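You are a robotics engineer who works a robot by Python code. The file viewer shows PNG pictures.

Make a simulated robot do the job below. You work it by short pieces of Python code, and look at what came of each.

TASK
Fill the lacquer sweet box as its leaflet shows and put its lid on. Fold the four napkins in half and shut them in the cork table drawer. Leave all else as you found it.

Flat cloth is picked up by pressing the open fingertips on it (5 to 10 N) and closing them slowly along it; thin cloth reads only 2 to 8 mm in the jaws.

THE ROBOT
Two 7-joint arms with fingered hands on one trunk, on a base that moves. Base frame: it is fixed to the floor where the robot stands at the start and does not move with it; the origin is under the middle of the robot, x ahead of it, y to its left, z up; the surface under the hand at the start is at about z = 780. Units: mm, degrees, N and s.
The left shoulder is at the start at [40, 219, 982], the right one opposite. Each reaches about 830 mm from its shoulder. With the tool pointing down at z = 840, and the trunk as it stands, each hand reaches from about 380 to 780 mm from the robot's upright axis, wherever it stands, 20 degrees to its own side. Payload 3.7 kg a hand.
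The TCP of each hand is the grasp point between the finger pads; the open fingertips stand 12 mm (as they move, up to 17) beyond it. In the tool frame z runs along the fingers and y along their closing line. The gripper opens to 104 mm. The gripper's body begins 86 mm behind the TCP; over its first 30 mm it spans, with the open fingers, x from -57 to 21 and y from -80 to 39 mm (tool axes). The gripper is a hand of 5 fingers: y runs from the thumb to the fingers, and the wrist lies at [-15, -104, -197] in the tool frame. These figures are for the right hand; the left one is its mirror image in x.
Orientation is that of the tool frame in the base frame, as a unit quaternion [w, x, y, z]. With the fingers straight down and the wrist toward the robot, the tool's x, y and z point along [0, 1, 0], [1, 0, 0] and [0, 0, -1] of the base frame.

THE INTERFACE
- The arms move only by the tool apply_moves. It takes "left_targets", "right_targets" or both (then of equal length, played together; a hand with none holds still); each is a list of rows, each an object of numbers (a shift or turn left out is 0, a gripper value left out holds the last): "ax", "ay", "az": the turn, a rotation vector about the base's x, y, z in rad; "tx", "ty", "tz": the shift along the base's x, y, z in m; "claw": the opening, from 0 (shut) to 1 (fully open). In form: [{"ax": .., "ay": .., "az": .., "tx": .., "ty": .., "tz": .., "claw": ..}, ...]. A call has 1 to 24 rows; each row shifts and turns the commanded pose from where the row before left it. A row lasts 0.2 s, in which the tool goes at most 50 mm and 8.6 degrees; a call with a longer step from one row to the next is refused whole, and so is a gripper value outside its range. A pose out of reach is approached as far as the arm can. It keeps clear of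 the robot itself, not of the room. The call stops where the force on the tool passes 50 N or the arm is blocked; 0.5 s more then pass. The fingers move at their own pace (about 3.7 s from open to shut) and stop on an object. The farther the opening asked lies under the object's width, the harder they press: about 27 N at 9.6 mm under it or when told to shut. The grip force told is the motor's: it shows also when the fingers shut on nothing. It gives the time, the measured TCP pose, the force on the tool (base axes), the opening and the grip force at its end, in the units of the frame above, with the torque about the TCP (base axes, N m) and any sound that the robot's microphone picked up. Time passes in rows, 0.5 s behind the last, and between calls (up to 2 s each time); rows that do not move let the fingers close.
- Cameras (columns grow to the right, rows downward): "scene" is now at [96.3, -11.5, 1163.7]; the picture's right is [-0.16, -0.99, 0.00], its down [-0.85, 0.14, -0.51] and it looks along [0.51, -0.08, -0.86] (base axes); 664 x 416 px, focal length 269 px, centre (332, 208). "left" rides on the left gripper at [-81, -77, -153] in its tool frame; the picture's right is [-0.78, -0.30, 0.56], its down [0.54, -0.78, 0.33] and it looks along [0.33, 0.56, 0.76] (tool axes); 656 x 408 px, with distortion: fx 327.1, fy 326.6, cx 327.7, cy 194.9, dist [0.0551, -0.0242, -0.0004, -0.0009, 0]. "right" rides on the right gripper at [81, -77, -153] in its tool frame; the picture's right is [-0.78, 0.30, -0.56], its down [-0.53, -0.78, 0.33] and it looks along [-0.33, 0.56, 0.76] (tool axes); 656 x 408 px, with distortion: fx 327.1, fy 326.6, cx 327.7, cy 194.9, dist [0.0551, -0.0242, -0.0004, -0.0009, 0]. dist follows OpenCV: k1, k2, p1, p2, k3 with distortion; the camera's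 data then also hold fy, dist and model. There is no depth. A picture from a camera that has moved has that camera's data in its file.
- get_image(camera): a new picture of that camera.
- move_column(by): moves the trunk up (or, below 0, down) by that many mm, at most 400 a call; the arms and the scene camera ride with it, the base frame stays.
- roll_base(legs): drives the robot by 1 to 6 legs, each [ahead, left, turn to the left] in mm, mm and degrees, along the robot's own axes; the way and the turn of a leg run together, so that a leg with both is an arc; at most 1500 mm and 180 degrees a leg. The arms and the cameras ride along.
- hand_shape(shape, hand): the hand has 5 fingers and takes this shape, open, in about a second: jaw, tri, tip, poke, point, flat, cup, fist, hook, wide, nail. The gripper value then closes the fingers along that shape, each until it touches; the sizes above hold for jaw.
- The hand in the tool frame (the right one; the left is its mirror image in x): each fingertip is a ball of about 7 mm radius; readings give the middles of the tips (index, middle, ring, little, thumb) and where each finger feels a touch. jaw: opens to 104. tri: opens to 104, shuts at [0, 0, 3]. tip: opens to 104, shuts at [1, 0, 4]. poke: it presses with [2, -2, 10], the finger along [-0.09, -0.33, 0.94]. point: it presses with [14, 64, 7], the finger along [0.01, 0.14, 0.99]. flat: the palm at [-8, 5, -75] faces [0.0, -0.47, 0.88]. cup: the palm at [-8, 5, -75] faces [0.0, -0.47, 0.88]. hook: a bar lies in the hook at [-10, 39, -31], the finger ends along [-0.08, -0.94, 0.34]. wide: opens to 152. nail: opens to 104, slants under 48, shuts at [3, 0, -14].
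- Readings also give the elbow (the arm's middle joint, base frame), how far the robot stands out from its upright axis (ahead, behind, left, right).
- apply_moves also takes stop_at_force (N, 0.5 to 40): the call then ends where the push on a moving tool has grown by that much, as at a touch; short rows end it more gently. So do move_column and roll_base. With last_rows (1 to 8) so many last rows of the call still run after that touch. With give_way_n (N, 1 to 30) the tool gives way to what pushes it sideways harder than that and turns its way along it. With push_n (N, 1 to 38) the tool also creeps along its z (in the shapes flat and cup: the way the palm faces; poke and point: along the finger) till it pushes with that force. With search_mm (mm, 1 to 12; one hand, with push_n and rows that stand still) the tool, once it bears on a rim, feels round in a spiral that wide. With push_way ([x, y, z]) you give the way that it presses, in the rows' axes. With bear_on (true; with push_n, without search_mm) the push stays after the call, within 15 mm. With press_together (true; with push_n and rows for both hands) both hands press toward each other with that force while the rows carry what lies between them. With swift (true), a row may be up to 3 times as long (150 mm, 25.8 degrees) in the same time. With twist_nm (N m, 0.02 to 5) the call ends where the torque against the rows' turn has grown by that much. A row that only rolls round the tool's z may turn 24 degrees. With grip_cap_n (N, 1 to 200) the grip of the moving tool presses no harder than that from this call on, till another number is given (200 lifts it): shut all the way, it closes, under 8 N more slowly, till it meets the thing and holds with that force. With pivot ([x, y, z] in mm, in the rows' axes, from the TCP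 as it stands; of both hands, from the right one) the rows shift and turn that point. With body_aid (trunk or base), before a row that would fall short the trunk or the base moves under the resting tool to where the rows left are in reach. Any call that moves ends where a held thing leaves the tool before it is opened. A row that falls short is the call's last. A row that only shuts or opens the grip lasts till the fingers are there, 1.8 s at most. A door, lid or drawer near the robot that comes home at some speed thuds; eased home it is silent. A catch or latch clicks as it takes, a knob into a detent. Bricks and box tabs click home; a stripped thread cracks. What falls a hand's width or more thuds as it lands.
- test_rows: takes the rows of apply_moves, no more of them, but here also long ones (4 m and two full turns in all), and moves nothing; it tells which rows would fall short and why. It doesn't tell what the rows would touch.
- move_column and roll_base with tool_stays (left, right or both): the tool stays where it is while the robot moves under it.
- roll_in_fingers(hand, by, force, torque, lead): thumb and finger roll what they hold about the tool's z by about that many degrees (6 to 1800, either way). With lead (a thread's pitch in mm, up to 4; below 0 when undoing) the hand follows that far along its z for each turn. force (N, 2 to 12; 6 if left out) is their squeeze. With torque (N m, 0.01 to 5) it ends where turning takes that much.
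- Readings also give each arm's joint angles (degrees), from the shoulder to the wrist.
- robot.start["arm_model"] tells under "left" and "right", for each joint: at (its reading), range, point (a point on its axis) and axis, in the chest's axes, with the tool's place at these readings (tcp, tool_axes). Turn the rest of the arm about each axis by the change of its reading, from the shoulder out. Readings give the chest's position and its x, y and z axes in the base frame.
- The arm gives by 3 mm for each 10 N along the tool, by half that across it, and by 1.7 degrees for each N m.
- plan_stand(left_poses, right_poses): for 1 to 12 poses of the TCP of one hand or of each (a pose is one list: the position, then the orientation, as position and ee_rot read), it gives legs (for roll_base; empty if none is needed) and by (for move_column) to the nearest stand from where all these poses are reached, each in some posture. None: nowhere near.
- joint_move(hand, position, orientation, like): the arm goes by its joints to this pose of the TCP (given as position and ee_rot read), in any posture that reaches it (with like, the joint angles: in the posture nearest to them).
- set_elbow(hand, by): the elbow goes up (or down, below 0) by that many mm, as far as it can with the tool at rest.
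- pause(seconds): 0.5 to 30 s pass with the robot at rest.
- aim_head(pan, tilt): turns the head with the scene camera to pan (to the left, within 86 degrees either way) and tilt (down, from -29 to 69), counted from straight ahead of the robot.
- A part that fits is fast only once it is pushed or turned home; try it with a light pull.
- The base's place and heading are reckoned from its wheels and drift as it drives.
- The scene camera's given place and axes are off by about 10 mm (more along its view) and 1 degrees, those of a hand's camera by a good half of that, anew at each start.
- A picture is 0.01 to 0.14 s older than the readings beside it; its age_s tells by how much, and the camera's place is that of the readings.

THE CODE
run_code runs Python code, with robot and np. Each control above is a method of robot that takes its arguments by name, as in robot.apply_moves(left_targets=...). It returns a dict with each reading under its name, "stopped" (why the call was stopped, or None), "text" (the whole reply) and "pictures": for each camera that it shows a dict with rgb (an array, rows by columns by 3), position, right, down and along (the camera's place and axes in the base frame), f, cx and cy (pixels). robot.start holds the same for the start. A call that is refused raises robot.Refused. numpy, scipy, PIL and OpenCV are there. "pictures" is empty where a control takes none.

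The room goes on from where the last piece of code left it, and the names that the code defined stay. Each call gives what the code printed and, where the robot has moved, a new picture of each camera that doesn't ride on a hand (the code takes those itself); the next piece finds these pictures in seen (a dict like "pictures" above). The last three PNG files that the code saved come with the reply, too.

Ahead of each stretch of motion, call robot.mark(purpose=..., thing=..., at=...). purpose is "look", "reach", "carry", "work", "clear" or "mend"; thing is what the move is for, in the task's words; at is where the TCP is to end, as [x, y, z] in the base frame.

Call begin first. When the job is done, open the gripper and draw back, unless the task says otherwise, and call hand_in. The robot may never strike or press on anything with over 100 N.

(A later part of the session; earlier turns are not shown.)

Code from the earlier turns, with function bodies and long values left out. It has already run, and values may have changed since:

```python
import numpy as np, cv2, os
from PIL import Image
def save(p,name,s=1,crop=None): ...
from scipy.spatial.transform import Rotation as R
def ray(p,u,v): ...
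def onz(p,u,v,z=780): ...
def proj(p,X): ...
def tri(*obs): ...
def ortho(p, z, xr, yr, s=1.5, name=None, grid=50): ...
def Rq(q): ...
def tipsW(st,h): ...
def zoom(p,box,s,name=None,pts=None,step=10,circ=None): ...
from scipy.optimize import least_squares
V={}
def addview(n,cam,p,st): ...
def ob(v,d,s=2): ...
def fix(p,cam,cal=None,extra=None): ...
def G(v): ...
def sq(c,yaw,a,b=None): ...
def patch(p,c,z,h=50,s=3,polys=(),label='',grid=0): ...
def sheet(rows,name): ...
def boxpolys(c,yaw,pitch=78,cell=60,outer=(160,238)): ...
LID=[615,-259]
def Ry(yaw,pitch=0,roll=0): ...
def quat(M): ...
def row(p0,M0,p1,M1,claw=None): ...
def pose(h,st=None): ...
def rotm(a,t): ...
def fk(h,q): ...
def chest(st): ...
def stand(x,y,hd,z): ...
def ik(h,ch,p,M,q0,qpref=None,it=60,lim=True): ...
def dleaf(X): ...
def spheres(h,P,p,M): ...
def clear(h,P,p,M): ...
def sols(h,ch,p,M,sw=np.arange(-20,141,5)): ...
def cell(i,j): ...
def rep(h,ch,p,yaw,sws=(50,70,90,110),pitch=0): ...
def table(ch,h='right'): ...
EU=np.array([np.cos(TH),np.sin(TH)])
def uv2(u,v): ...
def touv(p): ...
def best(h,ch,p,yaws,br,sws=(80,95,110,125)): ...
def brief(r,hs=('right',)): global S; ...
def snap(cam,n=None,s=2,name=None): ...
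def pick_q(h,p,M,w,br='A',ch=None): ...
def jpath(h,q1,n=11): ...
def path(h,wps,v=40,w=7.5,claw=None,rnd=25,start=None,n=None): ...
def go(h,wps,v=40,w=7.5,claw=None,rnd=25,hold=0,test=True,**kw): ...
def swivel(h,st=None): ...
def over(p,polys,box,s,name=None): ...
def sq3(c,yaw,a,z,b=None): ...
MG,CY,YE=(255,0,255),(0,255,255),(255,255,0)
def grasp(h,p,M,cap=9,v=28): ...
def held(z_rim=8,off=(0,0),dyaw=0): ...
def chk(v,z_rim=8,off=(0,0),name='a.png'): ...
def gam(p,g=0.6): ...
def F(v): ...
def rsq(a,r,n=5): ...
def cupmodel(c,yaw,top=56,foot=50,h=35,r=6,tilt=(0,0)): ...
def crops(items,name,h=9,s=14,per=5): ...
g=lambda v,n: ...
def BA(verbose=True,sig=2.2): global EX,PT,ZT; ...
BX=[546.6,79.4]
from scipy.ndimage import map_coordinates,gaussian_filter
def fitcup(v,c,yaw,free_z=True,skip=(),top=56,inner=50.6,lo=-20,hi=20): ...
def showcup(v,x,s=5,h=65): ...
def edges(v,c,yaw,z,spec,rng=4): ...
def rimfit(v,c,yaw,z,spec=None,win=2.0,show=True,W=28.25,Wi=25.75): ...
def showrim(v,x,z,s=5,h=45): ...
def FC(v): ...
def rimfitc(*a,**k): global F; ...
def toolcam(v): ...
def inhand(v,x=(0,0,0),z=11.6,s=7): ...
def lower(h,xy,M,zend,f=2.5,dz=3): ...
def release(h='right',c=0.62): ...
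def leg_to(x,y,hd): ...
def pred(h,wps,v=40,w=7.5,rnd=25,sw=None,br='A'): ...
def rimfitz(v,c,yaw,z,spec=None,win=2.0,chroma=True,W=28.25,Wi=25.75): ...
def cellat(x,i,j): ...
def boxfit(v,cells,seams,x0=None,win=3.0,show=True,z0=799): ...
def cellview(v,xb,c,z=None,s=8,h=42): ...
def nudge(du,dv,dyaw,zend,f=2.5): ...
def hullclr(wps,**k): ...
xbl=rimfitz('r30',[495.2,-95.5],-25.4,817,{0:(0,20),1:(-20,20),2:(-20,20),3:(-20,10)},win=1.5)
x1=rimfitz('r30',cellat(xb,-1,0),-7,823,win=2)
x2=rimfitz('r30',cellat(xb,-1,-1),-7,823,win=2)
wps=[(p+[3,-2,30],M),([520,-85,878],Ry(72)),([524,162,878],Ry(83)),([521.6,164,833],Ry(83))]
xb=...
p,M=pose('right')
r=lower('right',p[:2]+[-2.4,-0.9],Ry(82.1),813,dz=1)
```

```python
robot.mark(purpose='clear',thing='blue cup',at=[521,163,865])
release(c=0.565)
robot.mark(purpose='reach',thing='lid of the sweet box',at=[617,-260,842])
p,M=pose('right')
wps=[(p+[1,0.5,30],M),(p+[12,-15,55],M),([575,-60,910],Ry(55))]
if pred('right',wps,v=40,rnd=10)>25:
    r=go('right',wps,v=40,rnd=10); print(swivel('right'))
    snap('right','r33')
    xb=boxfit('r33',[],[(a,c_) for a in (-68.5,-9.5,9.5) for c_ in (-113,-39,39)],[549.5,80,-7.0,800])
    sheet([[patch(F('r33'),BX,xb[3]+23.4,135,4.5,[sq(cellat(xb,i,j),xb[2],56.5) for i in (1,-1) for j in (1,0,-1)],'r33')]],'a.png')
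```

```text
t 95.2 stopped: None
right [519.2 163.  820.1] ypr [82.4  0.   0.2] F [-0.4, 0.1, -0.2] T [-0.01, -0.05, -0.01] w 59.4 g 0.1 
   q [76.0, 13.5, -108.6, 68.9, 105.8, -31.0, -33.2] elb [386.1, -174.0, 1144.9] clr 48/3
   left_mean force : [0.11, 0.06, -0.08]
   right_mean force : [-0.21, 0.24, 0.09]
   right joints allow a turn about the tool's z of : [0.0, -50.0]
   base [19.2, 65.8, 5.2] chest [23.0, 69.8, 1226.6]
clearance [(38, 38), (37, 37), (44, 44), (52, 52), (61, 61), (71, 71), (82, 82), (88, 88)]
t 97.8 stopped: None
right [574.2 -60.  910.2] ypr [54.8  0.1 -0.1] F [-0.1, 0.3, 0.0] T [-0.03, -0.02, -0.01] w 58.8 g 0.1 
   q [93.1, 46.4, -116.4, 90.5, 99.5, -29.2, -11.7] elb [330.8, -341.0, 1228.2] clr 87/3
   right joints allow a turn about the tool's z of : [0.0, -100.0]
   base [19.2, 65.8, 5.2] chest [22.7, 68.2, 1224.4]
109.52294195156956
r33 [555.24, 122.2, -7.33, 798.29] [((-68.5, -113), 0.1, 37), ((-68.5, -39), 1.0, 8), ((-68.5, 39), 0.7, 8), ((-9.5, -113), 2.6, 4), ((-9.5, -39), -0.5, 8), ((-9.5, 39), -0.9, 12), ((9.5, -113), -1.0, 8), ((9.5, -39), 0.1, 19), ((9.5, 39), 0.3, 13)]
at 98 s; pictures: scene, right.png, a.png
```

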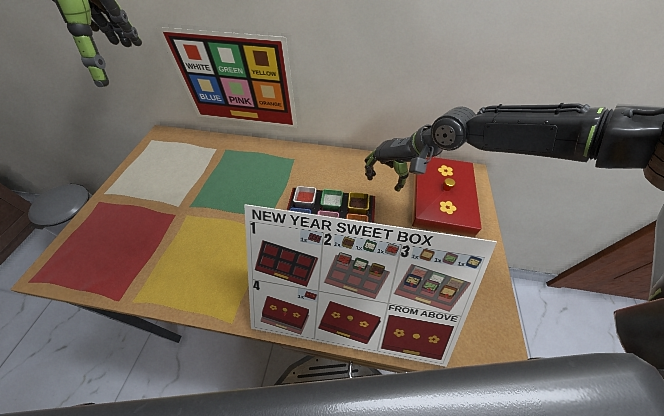

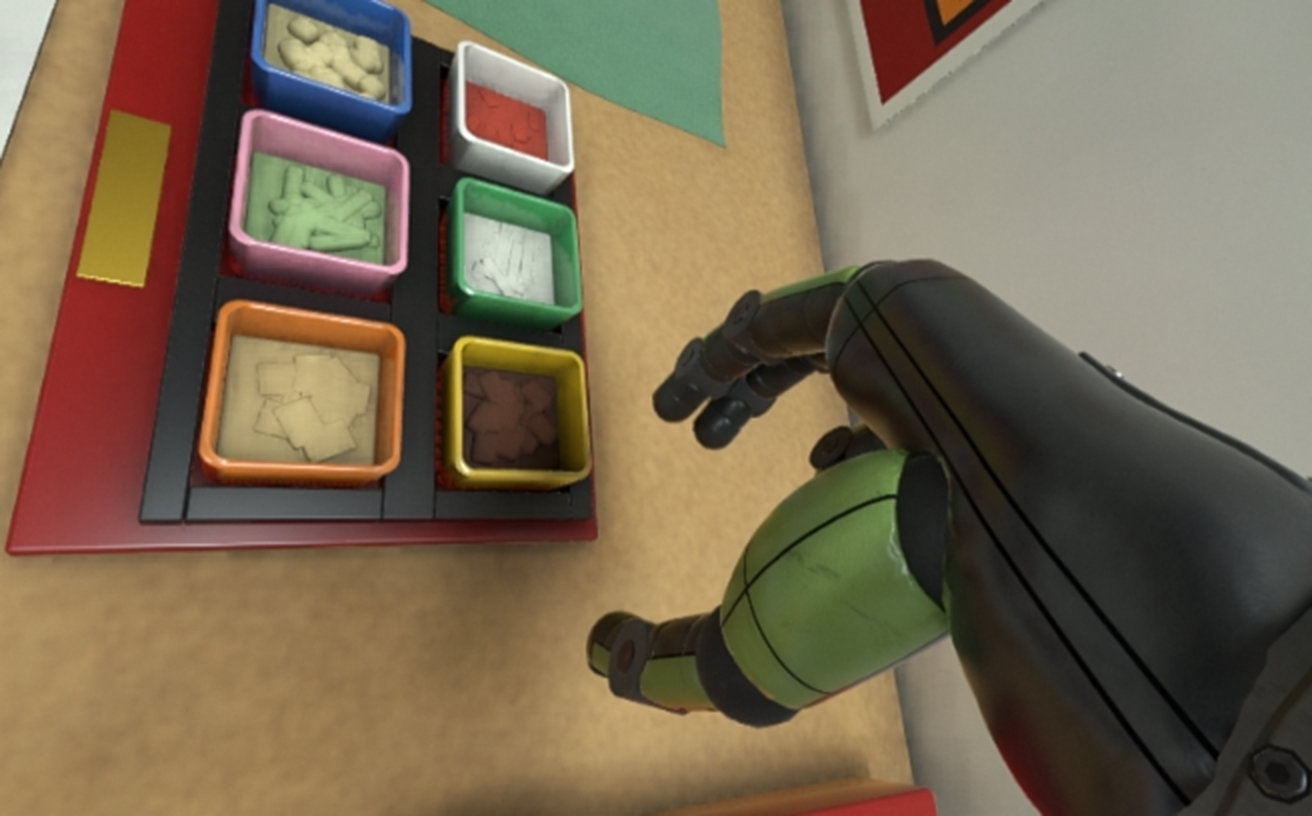

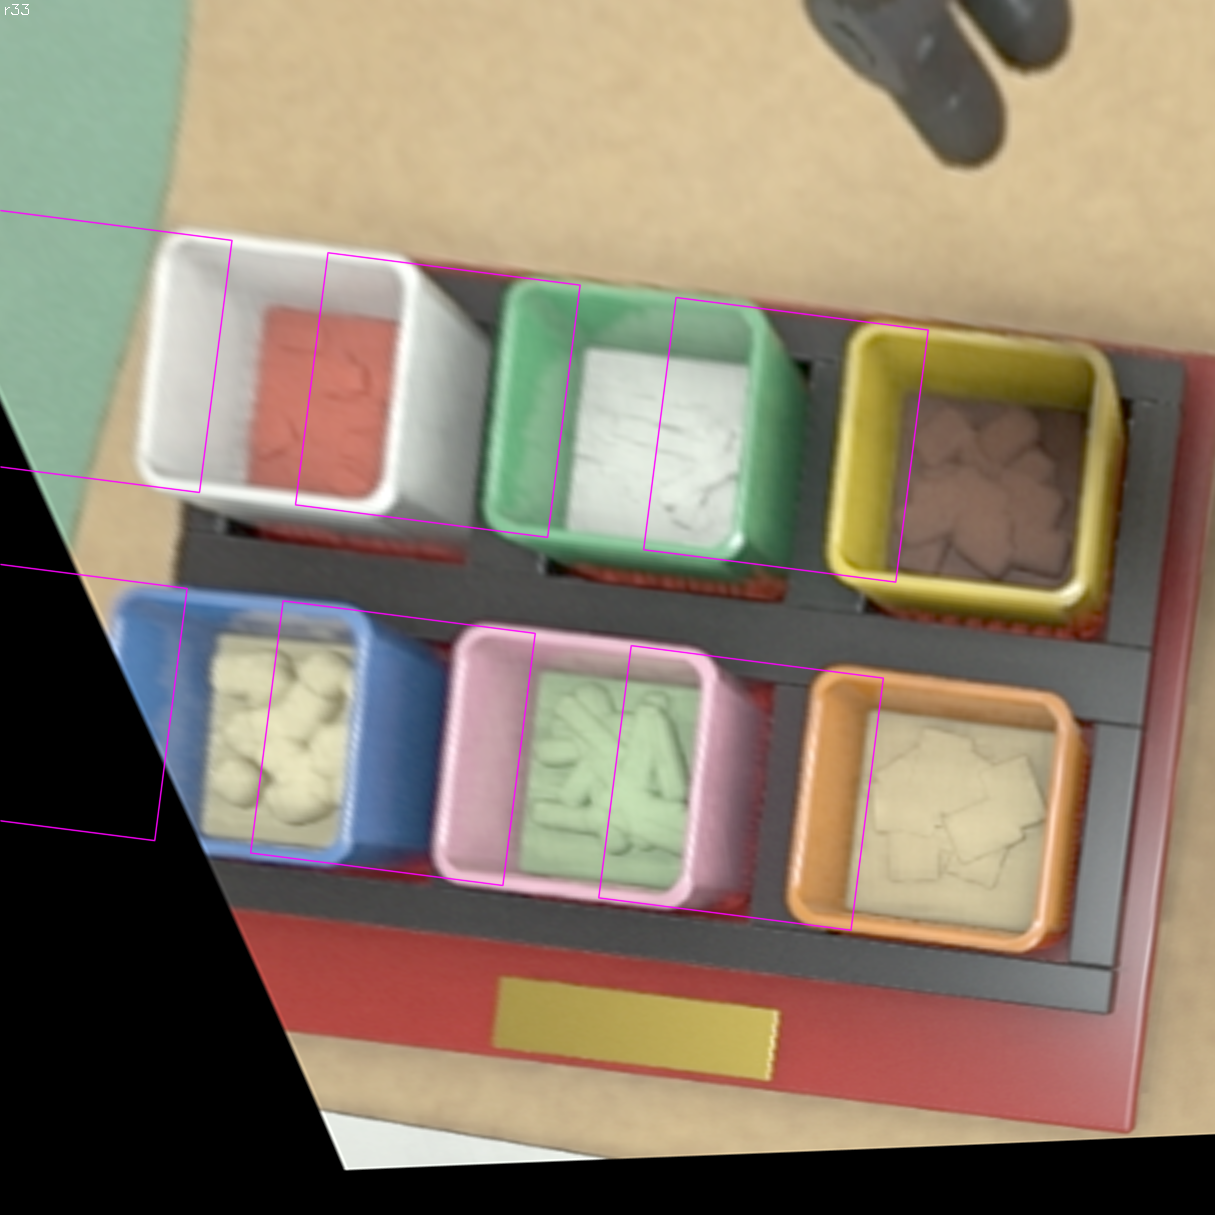

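```python
wps=[([612,-220,915],Ry(5)),([618,-260,897],Ry(-11))]
if pred('right',wps,v=40,w=8.2,rnd=20)>25:
    r=go('right',wps,v=40,w=8.2,rnd=20,claw=0.55); print(swivel('right'))
    snap('right','r34')
    sheet([[patch(F('r34'),LID,828,140,4.5,[sq([618,-260],-11.5,244,166)],'r34')]],'a.png')
```

```text
clearance [(90, 90), (96, 96), (105, 105), (112, 115), (115, 125), (119, 128), (123, 132), (124, 132), (123, 131), (122, 130)]
t 100.1 stopped: None
right [ 618.  -260.4  897.2] ypr [-11.    0.1   0.1] F [-0.2, 0.4, 0.1] T [-0.05, -0.02, -0.01] w 57.8 g 0.1 
   q [93.7, 58.4, -120.2, 89.3, 52.8, -42.8, 71.2] elb [285.0, -389.2, 1228.9] clr 132/1
   right joints allow a turn about the tool's z of : [120.0, -20.0]
   base [19.2, 65.8, 5.2] chest [22.7, 67.6, 1226.3]
111.83181618828387
at 100 s; pictures: scene, right.png, a.png
```

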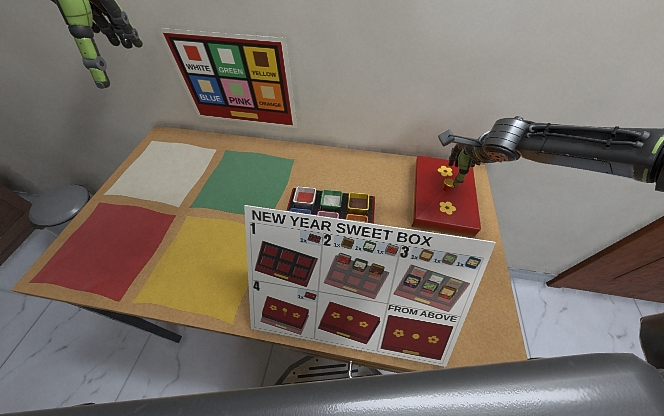

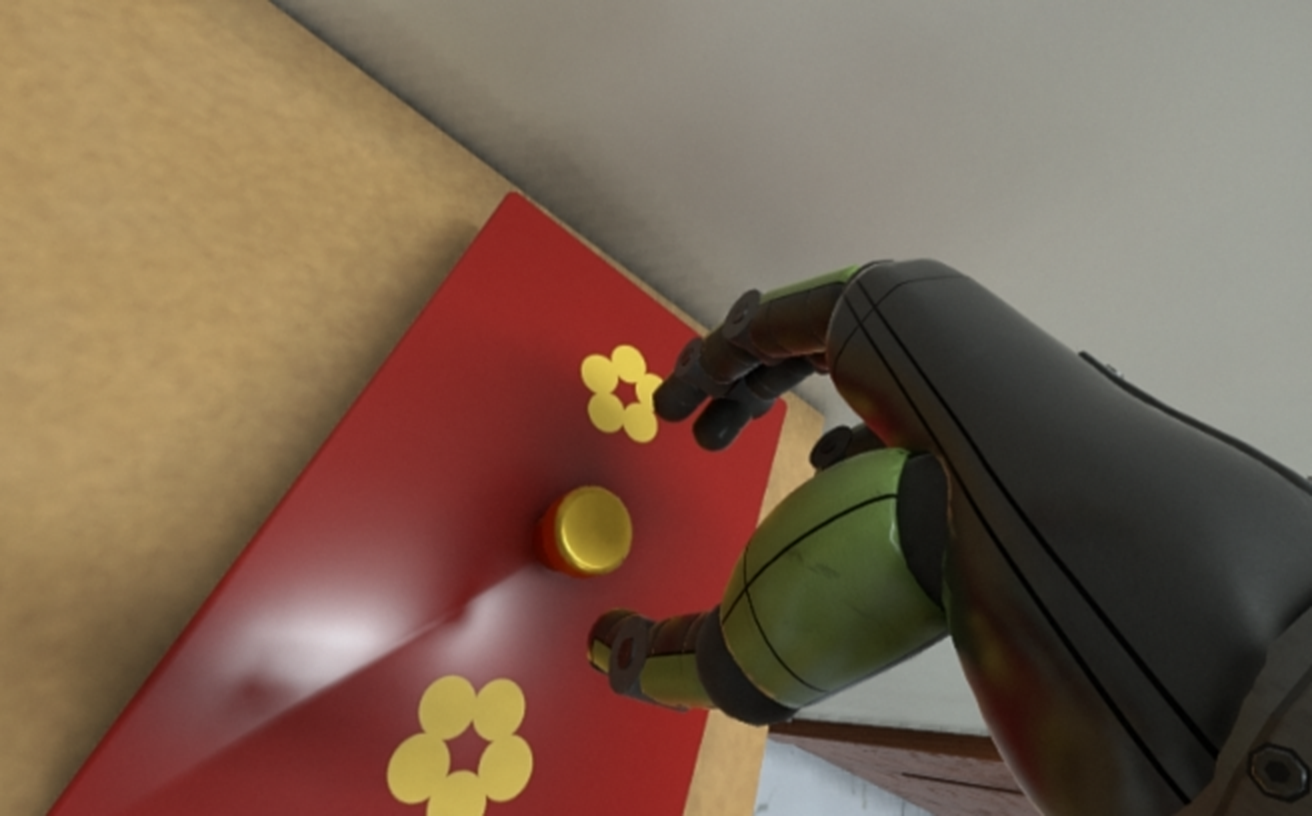

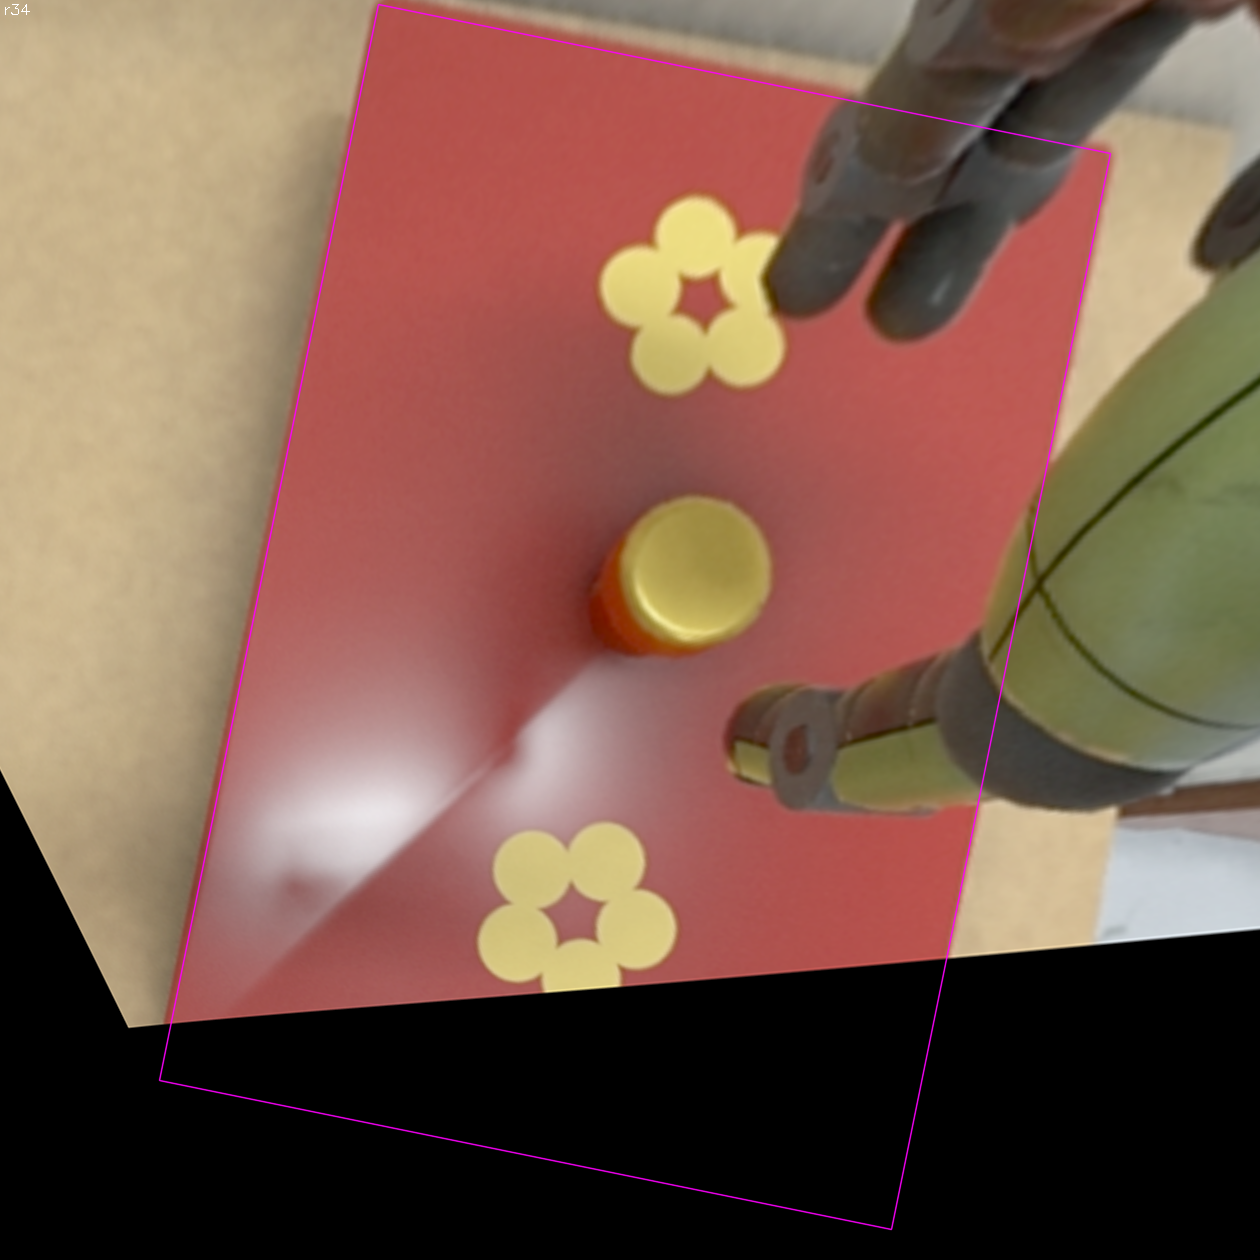

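```python
rows,_=path('right',[([620.4,-260.9,843.5],Ry(-11.6))],v=25)
rows+=[dict(claw=0.1),dict(tx=0.0)]
r=brief(robot.apply_moves(right_targets=rows,grip_cap_n=24)); print(r['right_fingertips'])
snap('right','r35');
```

```text
t 103.0 stopped: None
right [ 620.7 -260.9  842.6] ypr [-11.4  -0.   -0.2] F [-0.6, 0.4, 0.0] T [-0.09, -0.17, -0.01] w 18.1 g 15.8 
   q [85.9, 54.4, -120.3, 83.0, 46.6, -37.5, 77.7] elb [299.0, -375.1, 1203.9] clr 113/1
   left_mean force : [-0.18, -0.03, 0.04]
   right_mean force : [-0.5, 0.25, 0.13]
   right_touch : [[7.5, 11.4, 1.7], [-6.2, 9.3, 5.2], None, None, [1.2, -14.4, -5.7]]
   right joints allow a turn about the tool's z of : [110.0, -20.0]
   base [19.2, 65.8, 5.2] chest [22.5, 67.8, 1227.9]
[[9.1, 13.7, 2.5], [-8.6, 12.2, 3.1], [-25.2, -7.0, -61.8], [-35.9, -7.0, -67.1], [1.3, -16.4, 2.1]]
at 103 s; pictures: scene, right.png
```

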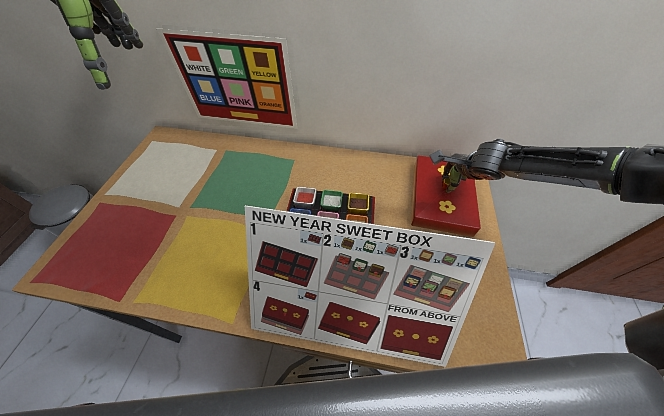

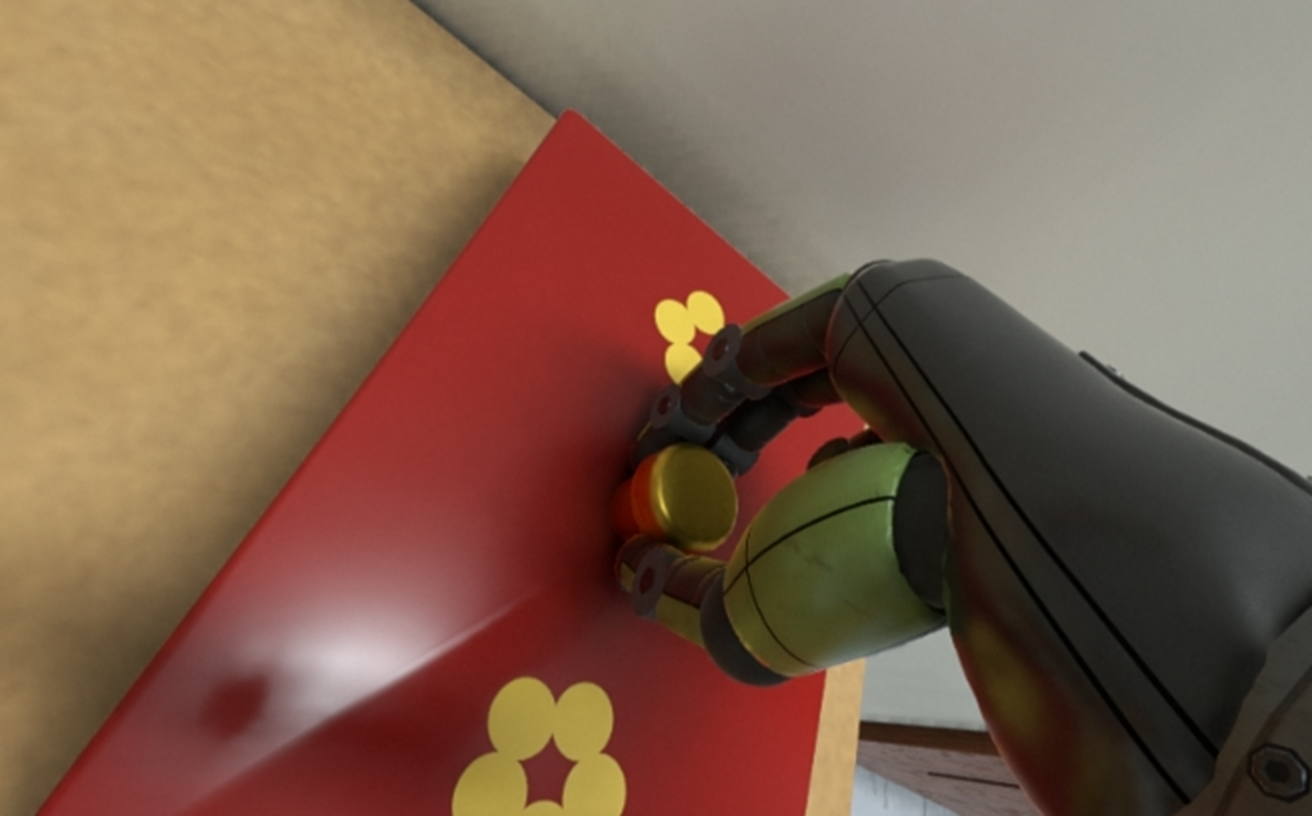

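```python
robot.mark(purpose='carry',thing='lid onto the sweet box',at=[550,81,850])
p,M=pose('right')
r=go('right',[(p+[0,0,40],M),([608,-240,915],Ry(-4))],v=20,w=5,rnd=12); print(r['right_fingertips'])
snap('right','r36');
```

```text
t 104.7 stopped: None
right [ 607.9 -240.1  915. ] ypr [-4.2  0.2 -0.2] F [-0.2, 0.2, -2.2] T [-0.01, -0.06, -0.01] w 17.6 g 20.3 
   q [96.9, 59.7, -121.1, 93.7, 54.9, -42.0, 65.3] elb [279.0, -393.9, 1239.1] clr 134/1
   right_touch : [[7.1, 11.8, 0.0], [-5.8, 9.1, 2.8], None, None, [2.1, -12.5, -0.9]]
   right joints allow a turn about the tool's z of : [130.0, -20.0]
   base [19.2, 65.8, 5.2] chest [22.6, 67.7, 1227.7]
[[9.1, 14.4, 4.1], [-10.0, 13.1, 2.7], [-24.1, -4.0, -65.2], [-37.7, -6.7, -71.2], [0.1, -15.4, 2.3]]
at 105 s; pictures: scene, right.png
```

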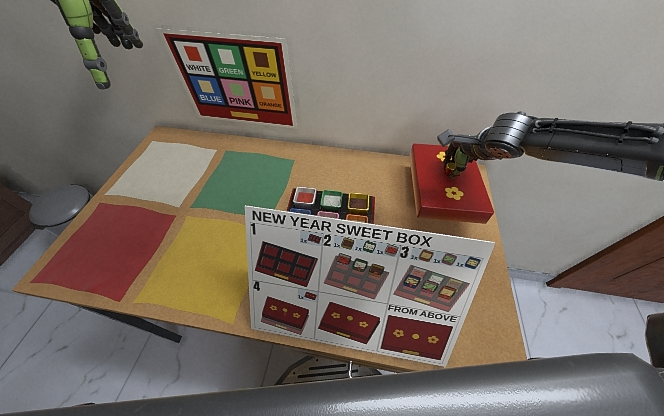

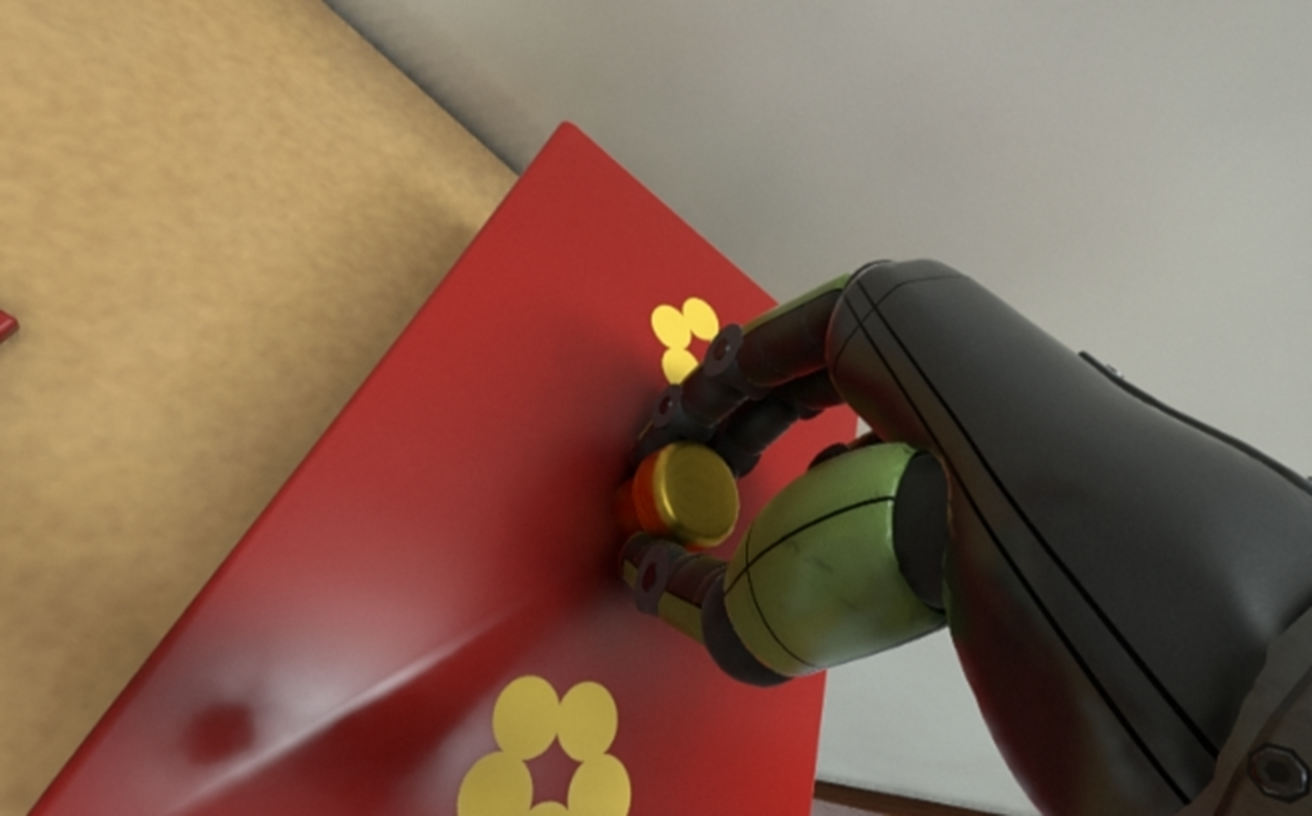

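```python
def lidpts(a,b):
    P=[];N=[];K=[]
    for k,(n,d,L) in enumerate((((1,0),a/2,b/2),((0,1),b/2,a/2),((-1,0),a/2,b/2),((0,-1),b/2,a/2))):
        for t in np.arange(-L+8,L-7,6): P.append([n[0]*d-n[1]*t,n[1]*d+n[0]*t,0]); N.append([*n,0]); K.append(k)
    for s in (1,-1):
        for k in range(5):
            an=np.radians(90*s+72*k); c=np.array([70.4*s+13.9*np.cos(an),13.9*np.sin(an),0.4])
            for d in np.radians(np.arange(-70,71,20)): n=np.array([np.cos(an+d),np.sin(an+d),0]); P.append(c+9.1*n); N.append(n); K.append(4)
    return np.array(P),np.array(N,float),np.array(K)
def lidR(x): return R.from_euler('ZYX',x[3:6],degrees=True).as_matrix()
def lidfit(v,x0,a=247,b=167.3,wins=(6,4,3,2,1.5,1.5),free_ab=False,prior=None):
    p=F(v); im=np.asarray(V[v][1]['rgb']).astype(float)+3; s_=im.sum(2); redness=(im[...,0]-im[...,1])/s_; yel=(im[...,1]-im[...,2])/s_; x=np.array(list(x0)+[a,b],float)
    for win in wins:
        P,N,K=lidpts(x[6],x[7]); Rm=lidR(x); ds=np.linspace(-win,win,41); idx=[];tg=[];nn=[]
        for i in range(len(P)):
            uv=proj(p,(P[i]+ds[:,None]*N[i])@Rm.T+x[:3])
            if uv.min()<1 or uv[:,0].max()>654 or uv[:,1].max()>406: continue
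            Rr=map_coordinates(redness,[uv[:,1],uv[:,0]],order=1); B=map_coordinates(s_,[uv[:,1],uv[:,0]],order=1)
            if K[i]<4:
                I=Rr
                if I[:4].mean()<0.25 or I[-4:].mean()>0.17 or B[-4:].mean()<150: continue
            else:
                I=map_coordinates(im[...,1],[uv[:,1],uv[:,0]],order=1)
                if I[:4].mean()<120 or I[:4].mean()-I[-4:].mean()<50 or Rr[-4:].mean()<0.12: continue
            m=(I[:4].mean()+I[-4:].mean())/2; ii=np.where((I[:-1]>=m)&(I[1:]<m))[0]
            if len(ii)!=1: continue
            j=ii[0]; f=(I[j]-m)/(I[j]-I[j+1]); q=uv[j]*(1-f)+uv[j+1]*f
            t=np.array([-N[i][1],N[i][0],0]); e=np.diff(proj(p,np.array([P[i],P[i]+t])@Rm.T+x[:3]),axis=0)[0]; e/=np.linalg.norm(e)
            idx.append(i);tg.append(q);nn.append([-e[1],e[0]])
        tg=np.array(tg);nn=np.array(nn); P0=P[idx];N0=N[idx];K0=K[idx]; ab=x[6:].copy()
        def res(y):
            Q=P0+N0*np.where(K0==4,0,np.where(K0%2==0,y[6]-ab[0],y[7]-ab[1])/2)[:,None]
            o=[((proj(p,Q@lidR(y).T+y[:3])-tg)*nn).sum(1),(y[6:]-[a,b])*(0.05 if free_ab else 100)]
            if prior is not None: o.append(prior(y))
            return np.concatenate(o)
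        s=least_squares(res,x,loss='soft_l1',f_scale=.4); x=s.x
    print(v,np.round(x,2).tolist(),'n',np.bincount(K0,minlength=5),'rms %.2f'%np.sqrt(np.mean(s.fun[:len(idx)]**2))); return x
def lidshow(v,x,extra=(),name='a.png'):
    Rm=lidR(x); polys=[(sq3((0,0),0,x[6],0,x[7])@Rm.T+x[:3],CY)]
    for s in (1,-1):
        for k in range(5):
            an=np.radians(90*s+72*k); t=np.linspace(0,2*np.pi,16); polys.append((np.c_[70.4*s+13.9*np.cos(an)+9.1*np.cos(t),13.9*np.sin(an)+9.1*np.sin(t),0*t]@Rm.T+x[:3],CY))
    over(F(v),polys+list(extra),(0,0,656,408),2,name)
L34=lidfit('r34',[620,-260.9,828,-11.56,0,0],free_ab=True)
L35=lidfit('r35',L34[:6],free_ab=True)
def carry_pose(x,sa,sb):
    pa,Ma=pose('right',sa); pb,Mb=pose('right',sb); D=Mb@Ma.T
    return np.r_[pb+D@(x[:3]-pa),R.from_matrix(D@lidR(x)).as_euler('ZYX',degrees=True),x[6:]]
g36=carry_pose(L35,V['r35'][2],V['r36'][2]); print(g36)
L36=lidfit('r36',g36[:6]+[0,0,0,0,3,0],L35[6],L35[7]); lidshow('r36',L36)
```

```text
r34 [620.33, -261.46, 826.11, -11.68, 0.04, 1.43, 244.72, 170.61] n [11 38  0 18 64] rms 0.19
r35 [622.53, -261.31, 828.63, -12.24, 1.09, 1.14, 244.39, 170.38] n [13 37  0  7 45] rms 0.18
[ 609.7 -240.3  901.    -5.     1.3    1.1  244.4  170.4]
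r36 [609.74, -240.57, 900.75, -5.63, 4.09, 1.31, 244.39, 170.38] n [13 37  0  9 40] rms 0.18
at 105 s; pictures: a.png
```

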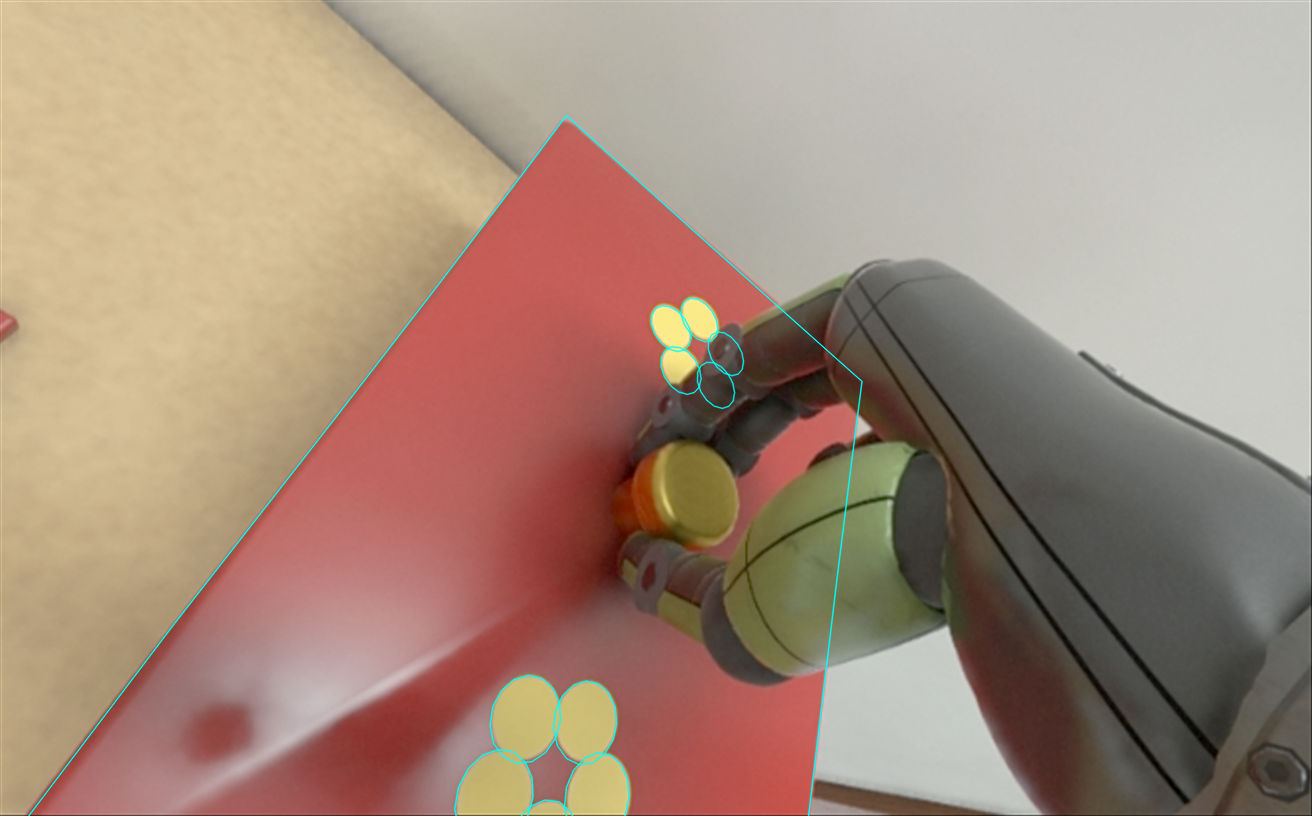

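```python
def lidfit(v,x0,off,level=False,wins=(5,3,2,1.5,1.5)):
    p=F(v); im=np.asarray(V[v][1]['rgb']).astype(float)+3; s_=im.sum(2); redness=(im[...,0]-im[...,1])/s_; x=np.array(list(x0[:6])+list(off),float)
    Pb,N,K=lidpts(246,168)
    for win in wins:
        P=Pb+N*x[6:][K][:,None]; Rm=lidR(x); ds=np.linspace(-win,win,41); idx=[];tg=[];nn=[]
        for i in range(len(P)):
            uv=proj(p,(P[i]+ds[:,None]*N[i])@Rm.T+x[:3])
            if uv.min()<1 or uv[:,0].max()>654 or uv[:,1].max()>406: continue
            Rr=map_coordinates(redness,[uv[:,1],uv[:,0]],order=1); B=map_coordinates(s_,[uv[:,1],uv[:,0]],order=1); I=map_coordinates(im[...,1],[uv[:,1],uv[:,0]],order=1)
            if K[i]<4:
                if Rr[:4].mean()<0.25 or Rr[-4:].mean()>0.17 or I[-4:].mean()-I[:4].mean()<25: continue
                I=-I
            elif I[:4].mean()<120 or I[:4].mean()-I[-4:].mean()<50 or Rr[-4:].mean()<0.12: continue
            m=(I[:4].mean()+I[-4:].mean())/2; ii=np.where((I[:-1]>=m)&(I[1:]<m))[0]
            if len(ii)!=1: continue
            j=ii[0]; f=(I[j]-m)/(I[j]-I[j+1]); q=uv[j]*(1-f)+uv[j+1]*f
            t=np.array([-N[i][1],N[i][0],0]); e=np.diff(proj(p,np.array([P[i],P[i]+t])@Rm.T+x[:3]),axis=0)[0]; e/=np.linalg.norm(e)
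            idx.append(i);tg.append(q);nn.append([-e[1],e[0]])
        tg=np.array(tg);nn=np.array(nn); K0=K[idx]
        def res(y):
            Q=Pb[idx]+N[idx]*y[6:][K0][:,None]
            return np.concatenate([((proj(p,Q@lidR(y).T+y[:3])-tg)*nn).sum(1),(y[6:]-off)*(0.05 if level else 100),y[4:6]*(3 if level else 0)])
        s=least_squares(res,x,loss='soft_l1',f_scale=.4); x=s.x
    print(v,np.round(x,2).tolist(),'n',np.bincount(K0,minlength=5),'rms %.2f'%np.sqrt(np.mean(s.fun[:len(idx)]**2))); return x
L34=lidfit('r34',[620,-260.9,828,-11.56,0,0],np.zeros(5),True)
L35=lidfit('r35',[621.5,-260.9,828,-11.9,0,0],L34[6:],True); OFF=L35[6:]
L36=lidfit('r36',[609,-240.5,900.5,-5.3,3,0],OFF)
```

```text
r34 [620.3, -261.31, 826.39, -11.67, 0.04, 0.01, 0.38, 1.28, -0.0, -0.06, -0.24] n [17 38  0 17 64] rms 0.10
r35 [622.78, -261.26, 828.66, -12.23, 1.03, -0.02, -0.43, 1.2, -0.0, -0.21, -0.27] n [18 37  0  7 45] rms 0.16
r36 [609.99, -240.42, 900.94, -5.6, 4.06, 0.34, -0.43, 1.2, -0.0, -0.21, -0.27] n [17 37  0  8 41] rms 0.15
at 105 s; pictures: none, as the robot has not moved
```

```python
import inspect
def lidfit_level(v,x0,off):
    # level fit: refit only x,y,z,yaw
    global lidR
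    _l=lidR; lidR=lambda x:R.from_euler('Z',x[3],degrees=True).as_matrix()
    try: return lidfit(v,list(x0[:4])+[0,0],off,True)
    finally: lidR=_l
L35l=lidfit_level('r35',L35,L34[6:])
def T_(x): T=np.eye(4); T[:3,:3]=lidR(x); T[:3,3]=x[:3]; return T
def X_(T): return np.r_[T[:3,3],R.from_matrix(T[:3,:3]).as_euler('ZYX',degrees=True)]
def TT(st=None): p,M=pose('right',st); T=np.eye(4); T[:3,:3]=M; T[:3,3]=p; return T
DL=np.linalg.inv(T_(L35))@T_(L35l)
Ltrue=T_(L36)@DL; print(X_(Ltrue)); GH=np.linalg.inv(TT())@Ltrue; print('lid in tool',GH[:3,3])
def tool_for(x): T=T_(x)@np.linalg.inv(GH); return T[:3,3],T[:3,:3]
wps=[tool_for([596,-140,903,28,0,0]),tool_for([565,10,900,70,0,0]),tool_for([550,80.5,895,83,0,0]),tool_for([549.8,80.3,880,83,0,0])]
print(wps[-1][0]); pred('right',wps,v=30,w=6.5,rnd=12)
for p_,M_ in path('right',wps,v=30,w=6.5,rnd=12)[1]:
    T=np.eye(4);T[:3,:3]=M_;T[:3,3]=p_; C=(T@GH@np.c_[sq3((0,0),0,246,46*0,168),np.ones(4)].T).T[:,:3]; us=C[:,:2]@EU; print(int(us.min()),int(us.max()),int(C[:,2].min()-46),end=' | ')
```

```text
r35 [622.77, -262.43, 827.07, -12.19, 0.0, 0.0, -1.45, 2.41, -0.0, 0.84, -0.03] n [17 37  0  7 45] rms 0.36
[ 610.  -241.6  899.3   -5.6    3.     0.4]
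lid in tool [-1.3  2.3 15.7]
[548.1  77.4 895.5]
clearance [(123, 132), (119, 128), (116, 125), (113, 123), (111, 115), (106, 106), (98, 98), (91, 91), (85, 85), (81, 81), (79, 79), (77, 77), (75, 75), (72, 72), (70, 70), (67, 67)]
506 770 847 | 494 772 849 | 483 771 851 | 474 768 853 | 467 764 855 | 461 758 856 | 455 748 856 | 450 735 856 | 447 722 855 | 446 706 855 | 447 689 854 | 449 670 854 | 450 650 853 | 450 629 850 | 441 619 845 | 439 618 833 |
at 105 s; pictures: none, as the robot has not moved
```

```python
Lm=T_((X_(Ltrue)+L36[:6])/2); GH=np.linalg.inv(TT())@Lm; DL=np.linalg.inv(T_(L36))@Lm
wps=[tool_for([596,-140,903,28,0,0]),tool_for([565,10,900,70,0,0]),tool_for([550,80.5,893,83,0,0]),tool_for([549.8,80.3,880,83,0,0])]
r=go('right',wps,v=30,w=6.5,rnd=12); print(swivel('right'))
snap('right','r37',0)
g=X_(TT()@GH@np.linalg.inv(DL)); print(g)
L37=lidfit('r37',g,OFF); print(X_(T_(L37)@DL))
xb=np.array([549.8,80.3,-7.0,800])
def plate(xb,z=None): 
    t=np.radians(xb[2]); return sq3(xb[:2]-11.3*np.array([np.cos(t),np.sin(t)]),xb[2],197,xb[3]-10.5,254)
lidshow('r37',np.r_[L37[:6],246,168],[(sq3(xb[:2],xb[2],160,xb[3],238),YE),(plate(xb),MG)])
```

```text
t 108.3 stopped: None
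right [548.7  78.3 895.7] ypr [84.6 -3.7 -0.7] F [-0.1, 0.3, -2.0] T [-0.04, -0.02, 0.0] w 17.8 g 22.0 
   q [81.9, 29.4, -103.5, 78.2, 116.2, -38.1, -47.4] elb [374.1, -257.8, 1182.0] clr 67/3
   right_touch : [[7.1, 11.6, 0.2], [-6.5, 9.4, 3.5], None, None, [0.7, -14.2, -1.0]]
   right joints allow a turn about the tool's z of : [10.0, -70.0]
   base [19.2, 65.8, 5.2] chest [23.2, 68.9, 1226.5]
99.73497639885794
[549.3  81.3 881.8  83.2   0.2  -0.1]
r37 [549.23, 81.87, 881.94, 84.54, -0.09, -0.14, -0.43, 1.2, -0.0, -0.21, -0.27] n [18 17  0  8 28] rms 0.11
[549.8  81.9 881.1  84.6  -0.6  -0.1]
at 108 s; pictures: scene, a.png
```

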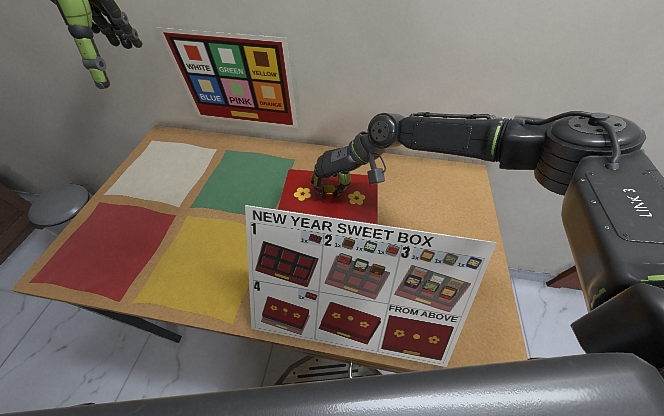

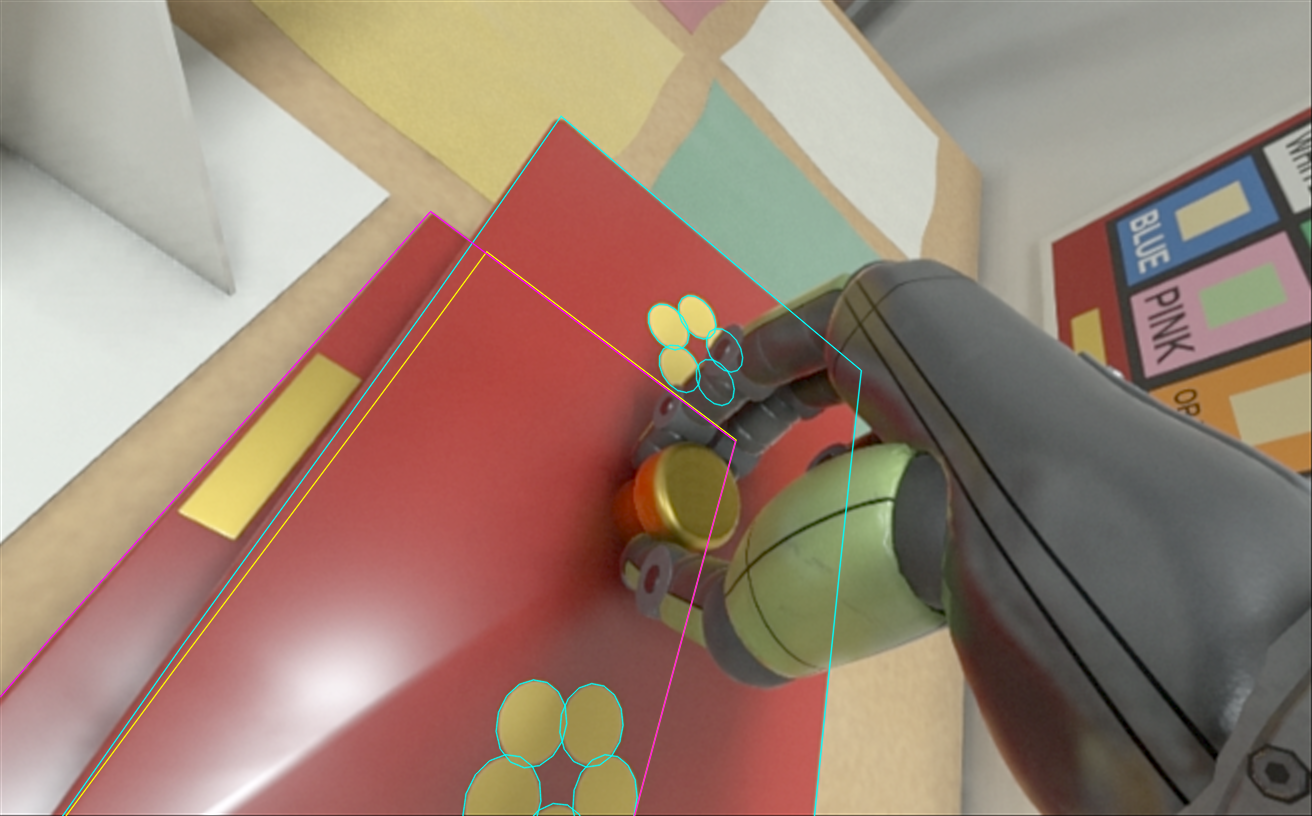

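```python
def boxframe(v,xb):
    p=F(v); R0=R.from_euler('z',xb[2],degrees=True).as_matrix(); q=dict(p); q['position']=R0.T@(p['position']-np.r_[xb[:2],xb[3]])
    for k in ('right','down','along'): q[k]=R0.T@p[k]
    return q
def edgeat(q,P,n,z,win=5,w=4,ch='g'):
    im=np.asarray(q['rgb']).astype(float)[...,1]; ds=np.linspace(-win,win,101); n=np.array([*n,0.]); e=np.array([-n[1],n[0],0])
    uv=proj(q,(np.array([*P,z])+ds[:,None,None]*n+np.linspace(-w,w,9)[None,:,None]*e).reshape(-1,3))
    if uv.min()<1 or uv[:,0].max()>654 or uv[:,1].max()>406: return np.nan
    I=map_coordinates(im,[uv[:,1],uv[:,0]],order=3).reshape(101,-1).mean(1); g_=np.abs(np.gradient(gaussian_filter(I,2))); return round(float(np.array(P)@n[:2]+ds[g_.argmax()]),1)
def platemeas(v,xb,dz=-10):
    q=boxframe(v,xb)
    print(v,'near edge',[edgeat(q,(-110,y),(1,0),dz) for y in (110,70,0,-60,-100)],'left',edgeat(q,(-100,127),(0,1),dz),'label L,R',edgeat(q,(-100,35),(0,1),dz+1),edgeat(q,(-100,-35),(0,1),dz+1),'label near',[edgeat(q,(-105,y),(1,0),dz+1,3) for y in (25,-25)],'cam',q['position'])
B={'r17':[550.13,80.9,-7.22,800.72],'r18':[549.48,80.6,-6.9,799.16],'r19':[549.47,79.96,-7.07,799.68],'r23':[549.91,80.44,-7.0,799.8],'r27':[550.45,80.8,-7.02,798.9],'r31':[549.24,80.02,-7.12,801.35],'r37':[549.8,80.3,-7.0,800]}
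for v in B: platemeas(v,np.array(B[v]))
ims=[ortho(boxframe(v,np.array(B[v])),-10,(-125,-65),(-140,140),4.6,grid=10) for v in ('r18','r27','r37')]
Image.fromarray(np.vstack(ims)).save('a.png')
```

```text
r17 near edge [nan, nan, -109.0, -108.8, -108.6] left nan label L,R 35.4 -35.3 label near [-107.1, -106.8] cam [ -47.7 -156.5  188.3]
r18 near edge [nan, nan, -108.8, -109.1, nan] left nan label L,R 35.7 -34.8 label near [-106.6, -106.7] cam [ -42.9 -150.7  179. ]
r19 near edge [nan, nan, -108.9, -109.0, nan] left nan label L,R 35.4 -35.0 label near [-106.9, -106.8] cam [ -43.5 -152.1  176.9]
r23 near edge [-109.6, -109.6, -109.8, -109.9, -110.0] left 125.5 label L,R 35.3 -35.2 label near [-107.2, -107.1] cam [-123.4 -151.8  182.1]
r27 near edge [-109.9, -110.0, -107.2, -108.6, nan] left 126.3 label L,R 35.3 -35.3 label near [-107.3, -107.3] cam [-122.1  -75.5  185.8]
r31 near edge [-109.6, -109.6, -107.9, nan, nan] left 125.3 label L,R 34.9 nan label near [-106.6, nan] cam [-120.8    3.2  182.4]
r37 near edge [-109.0, -109.1, -106.8, -109.4, nan] left 126.6 label L,R 35.8 -34.5 label near [-106.7, -106.8] cam [-83.9 -90.1 240.5]
at 108 s; pictures: a.png
```

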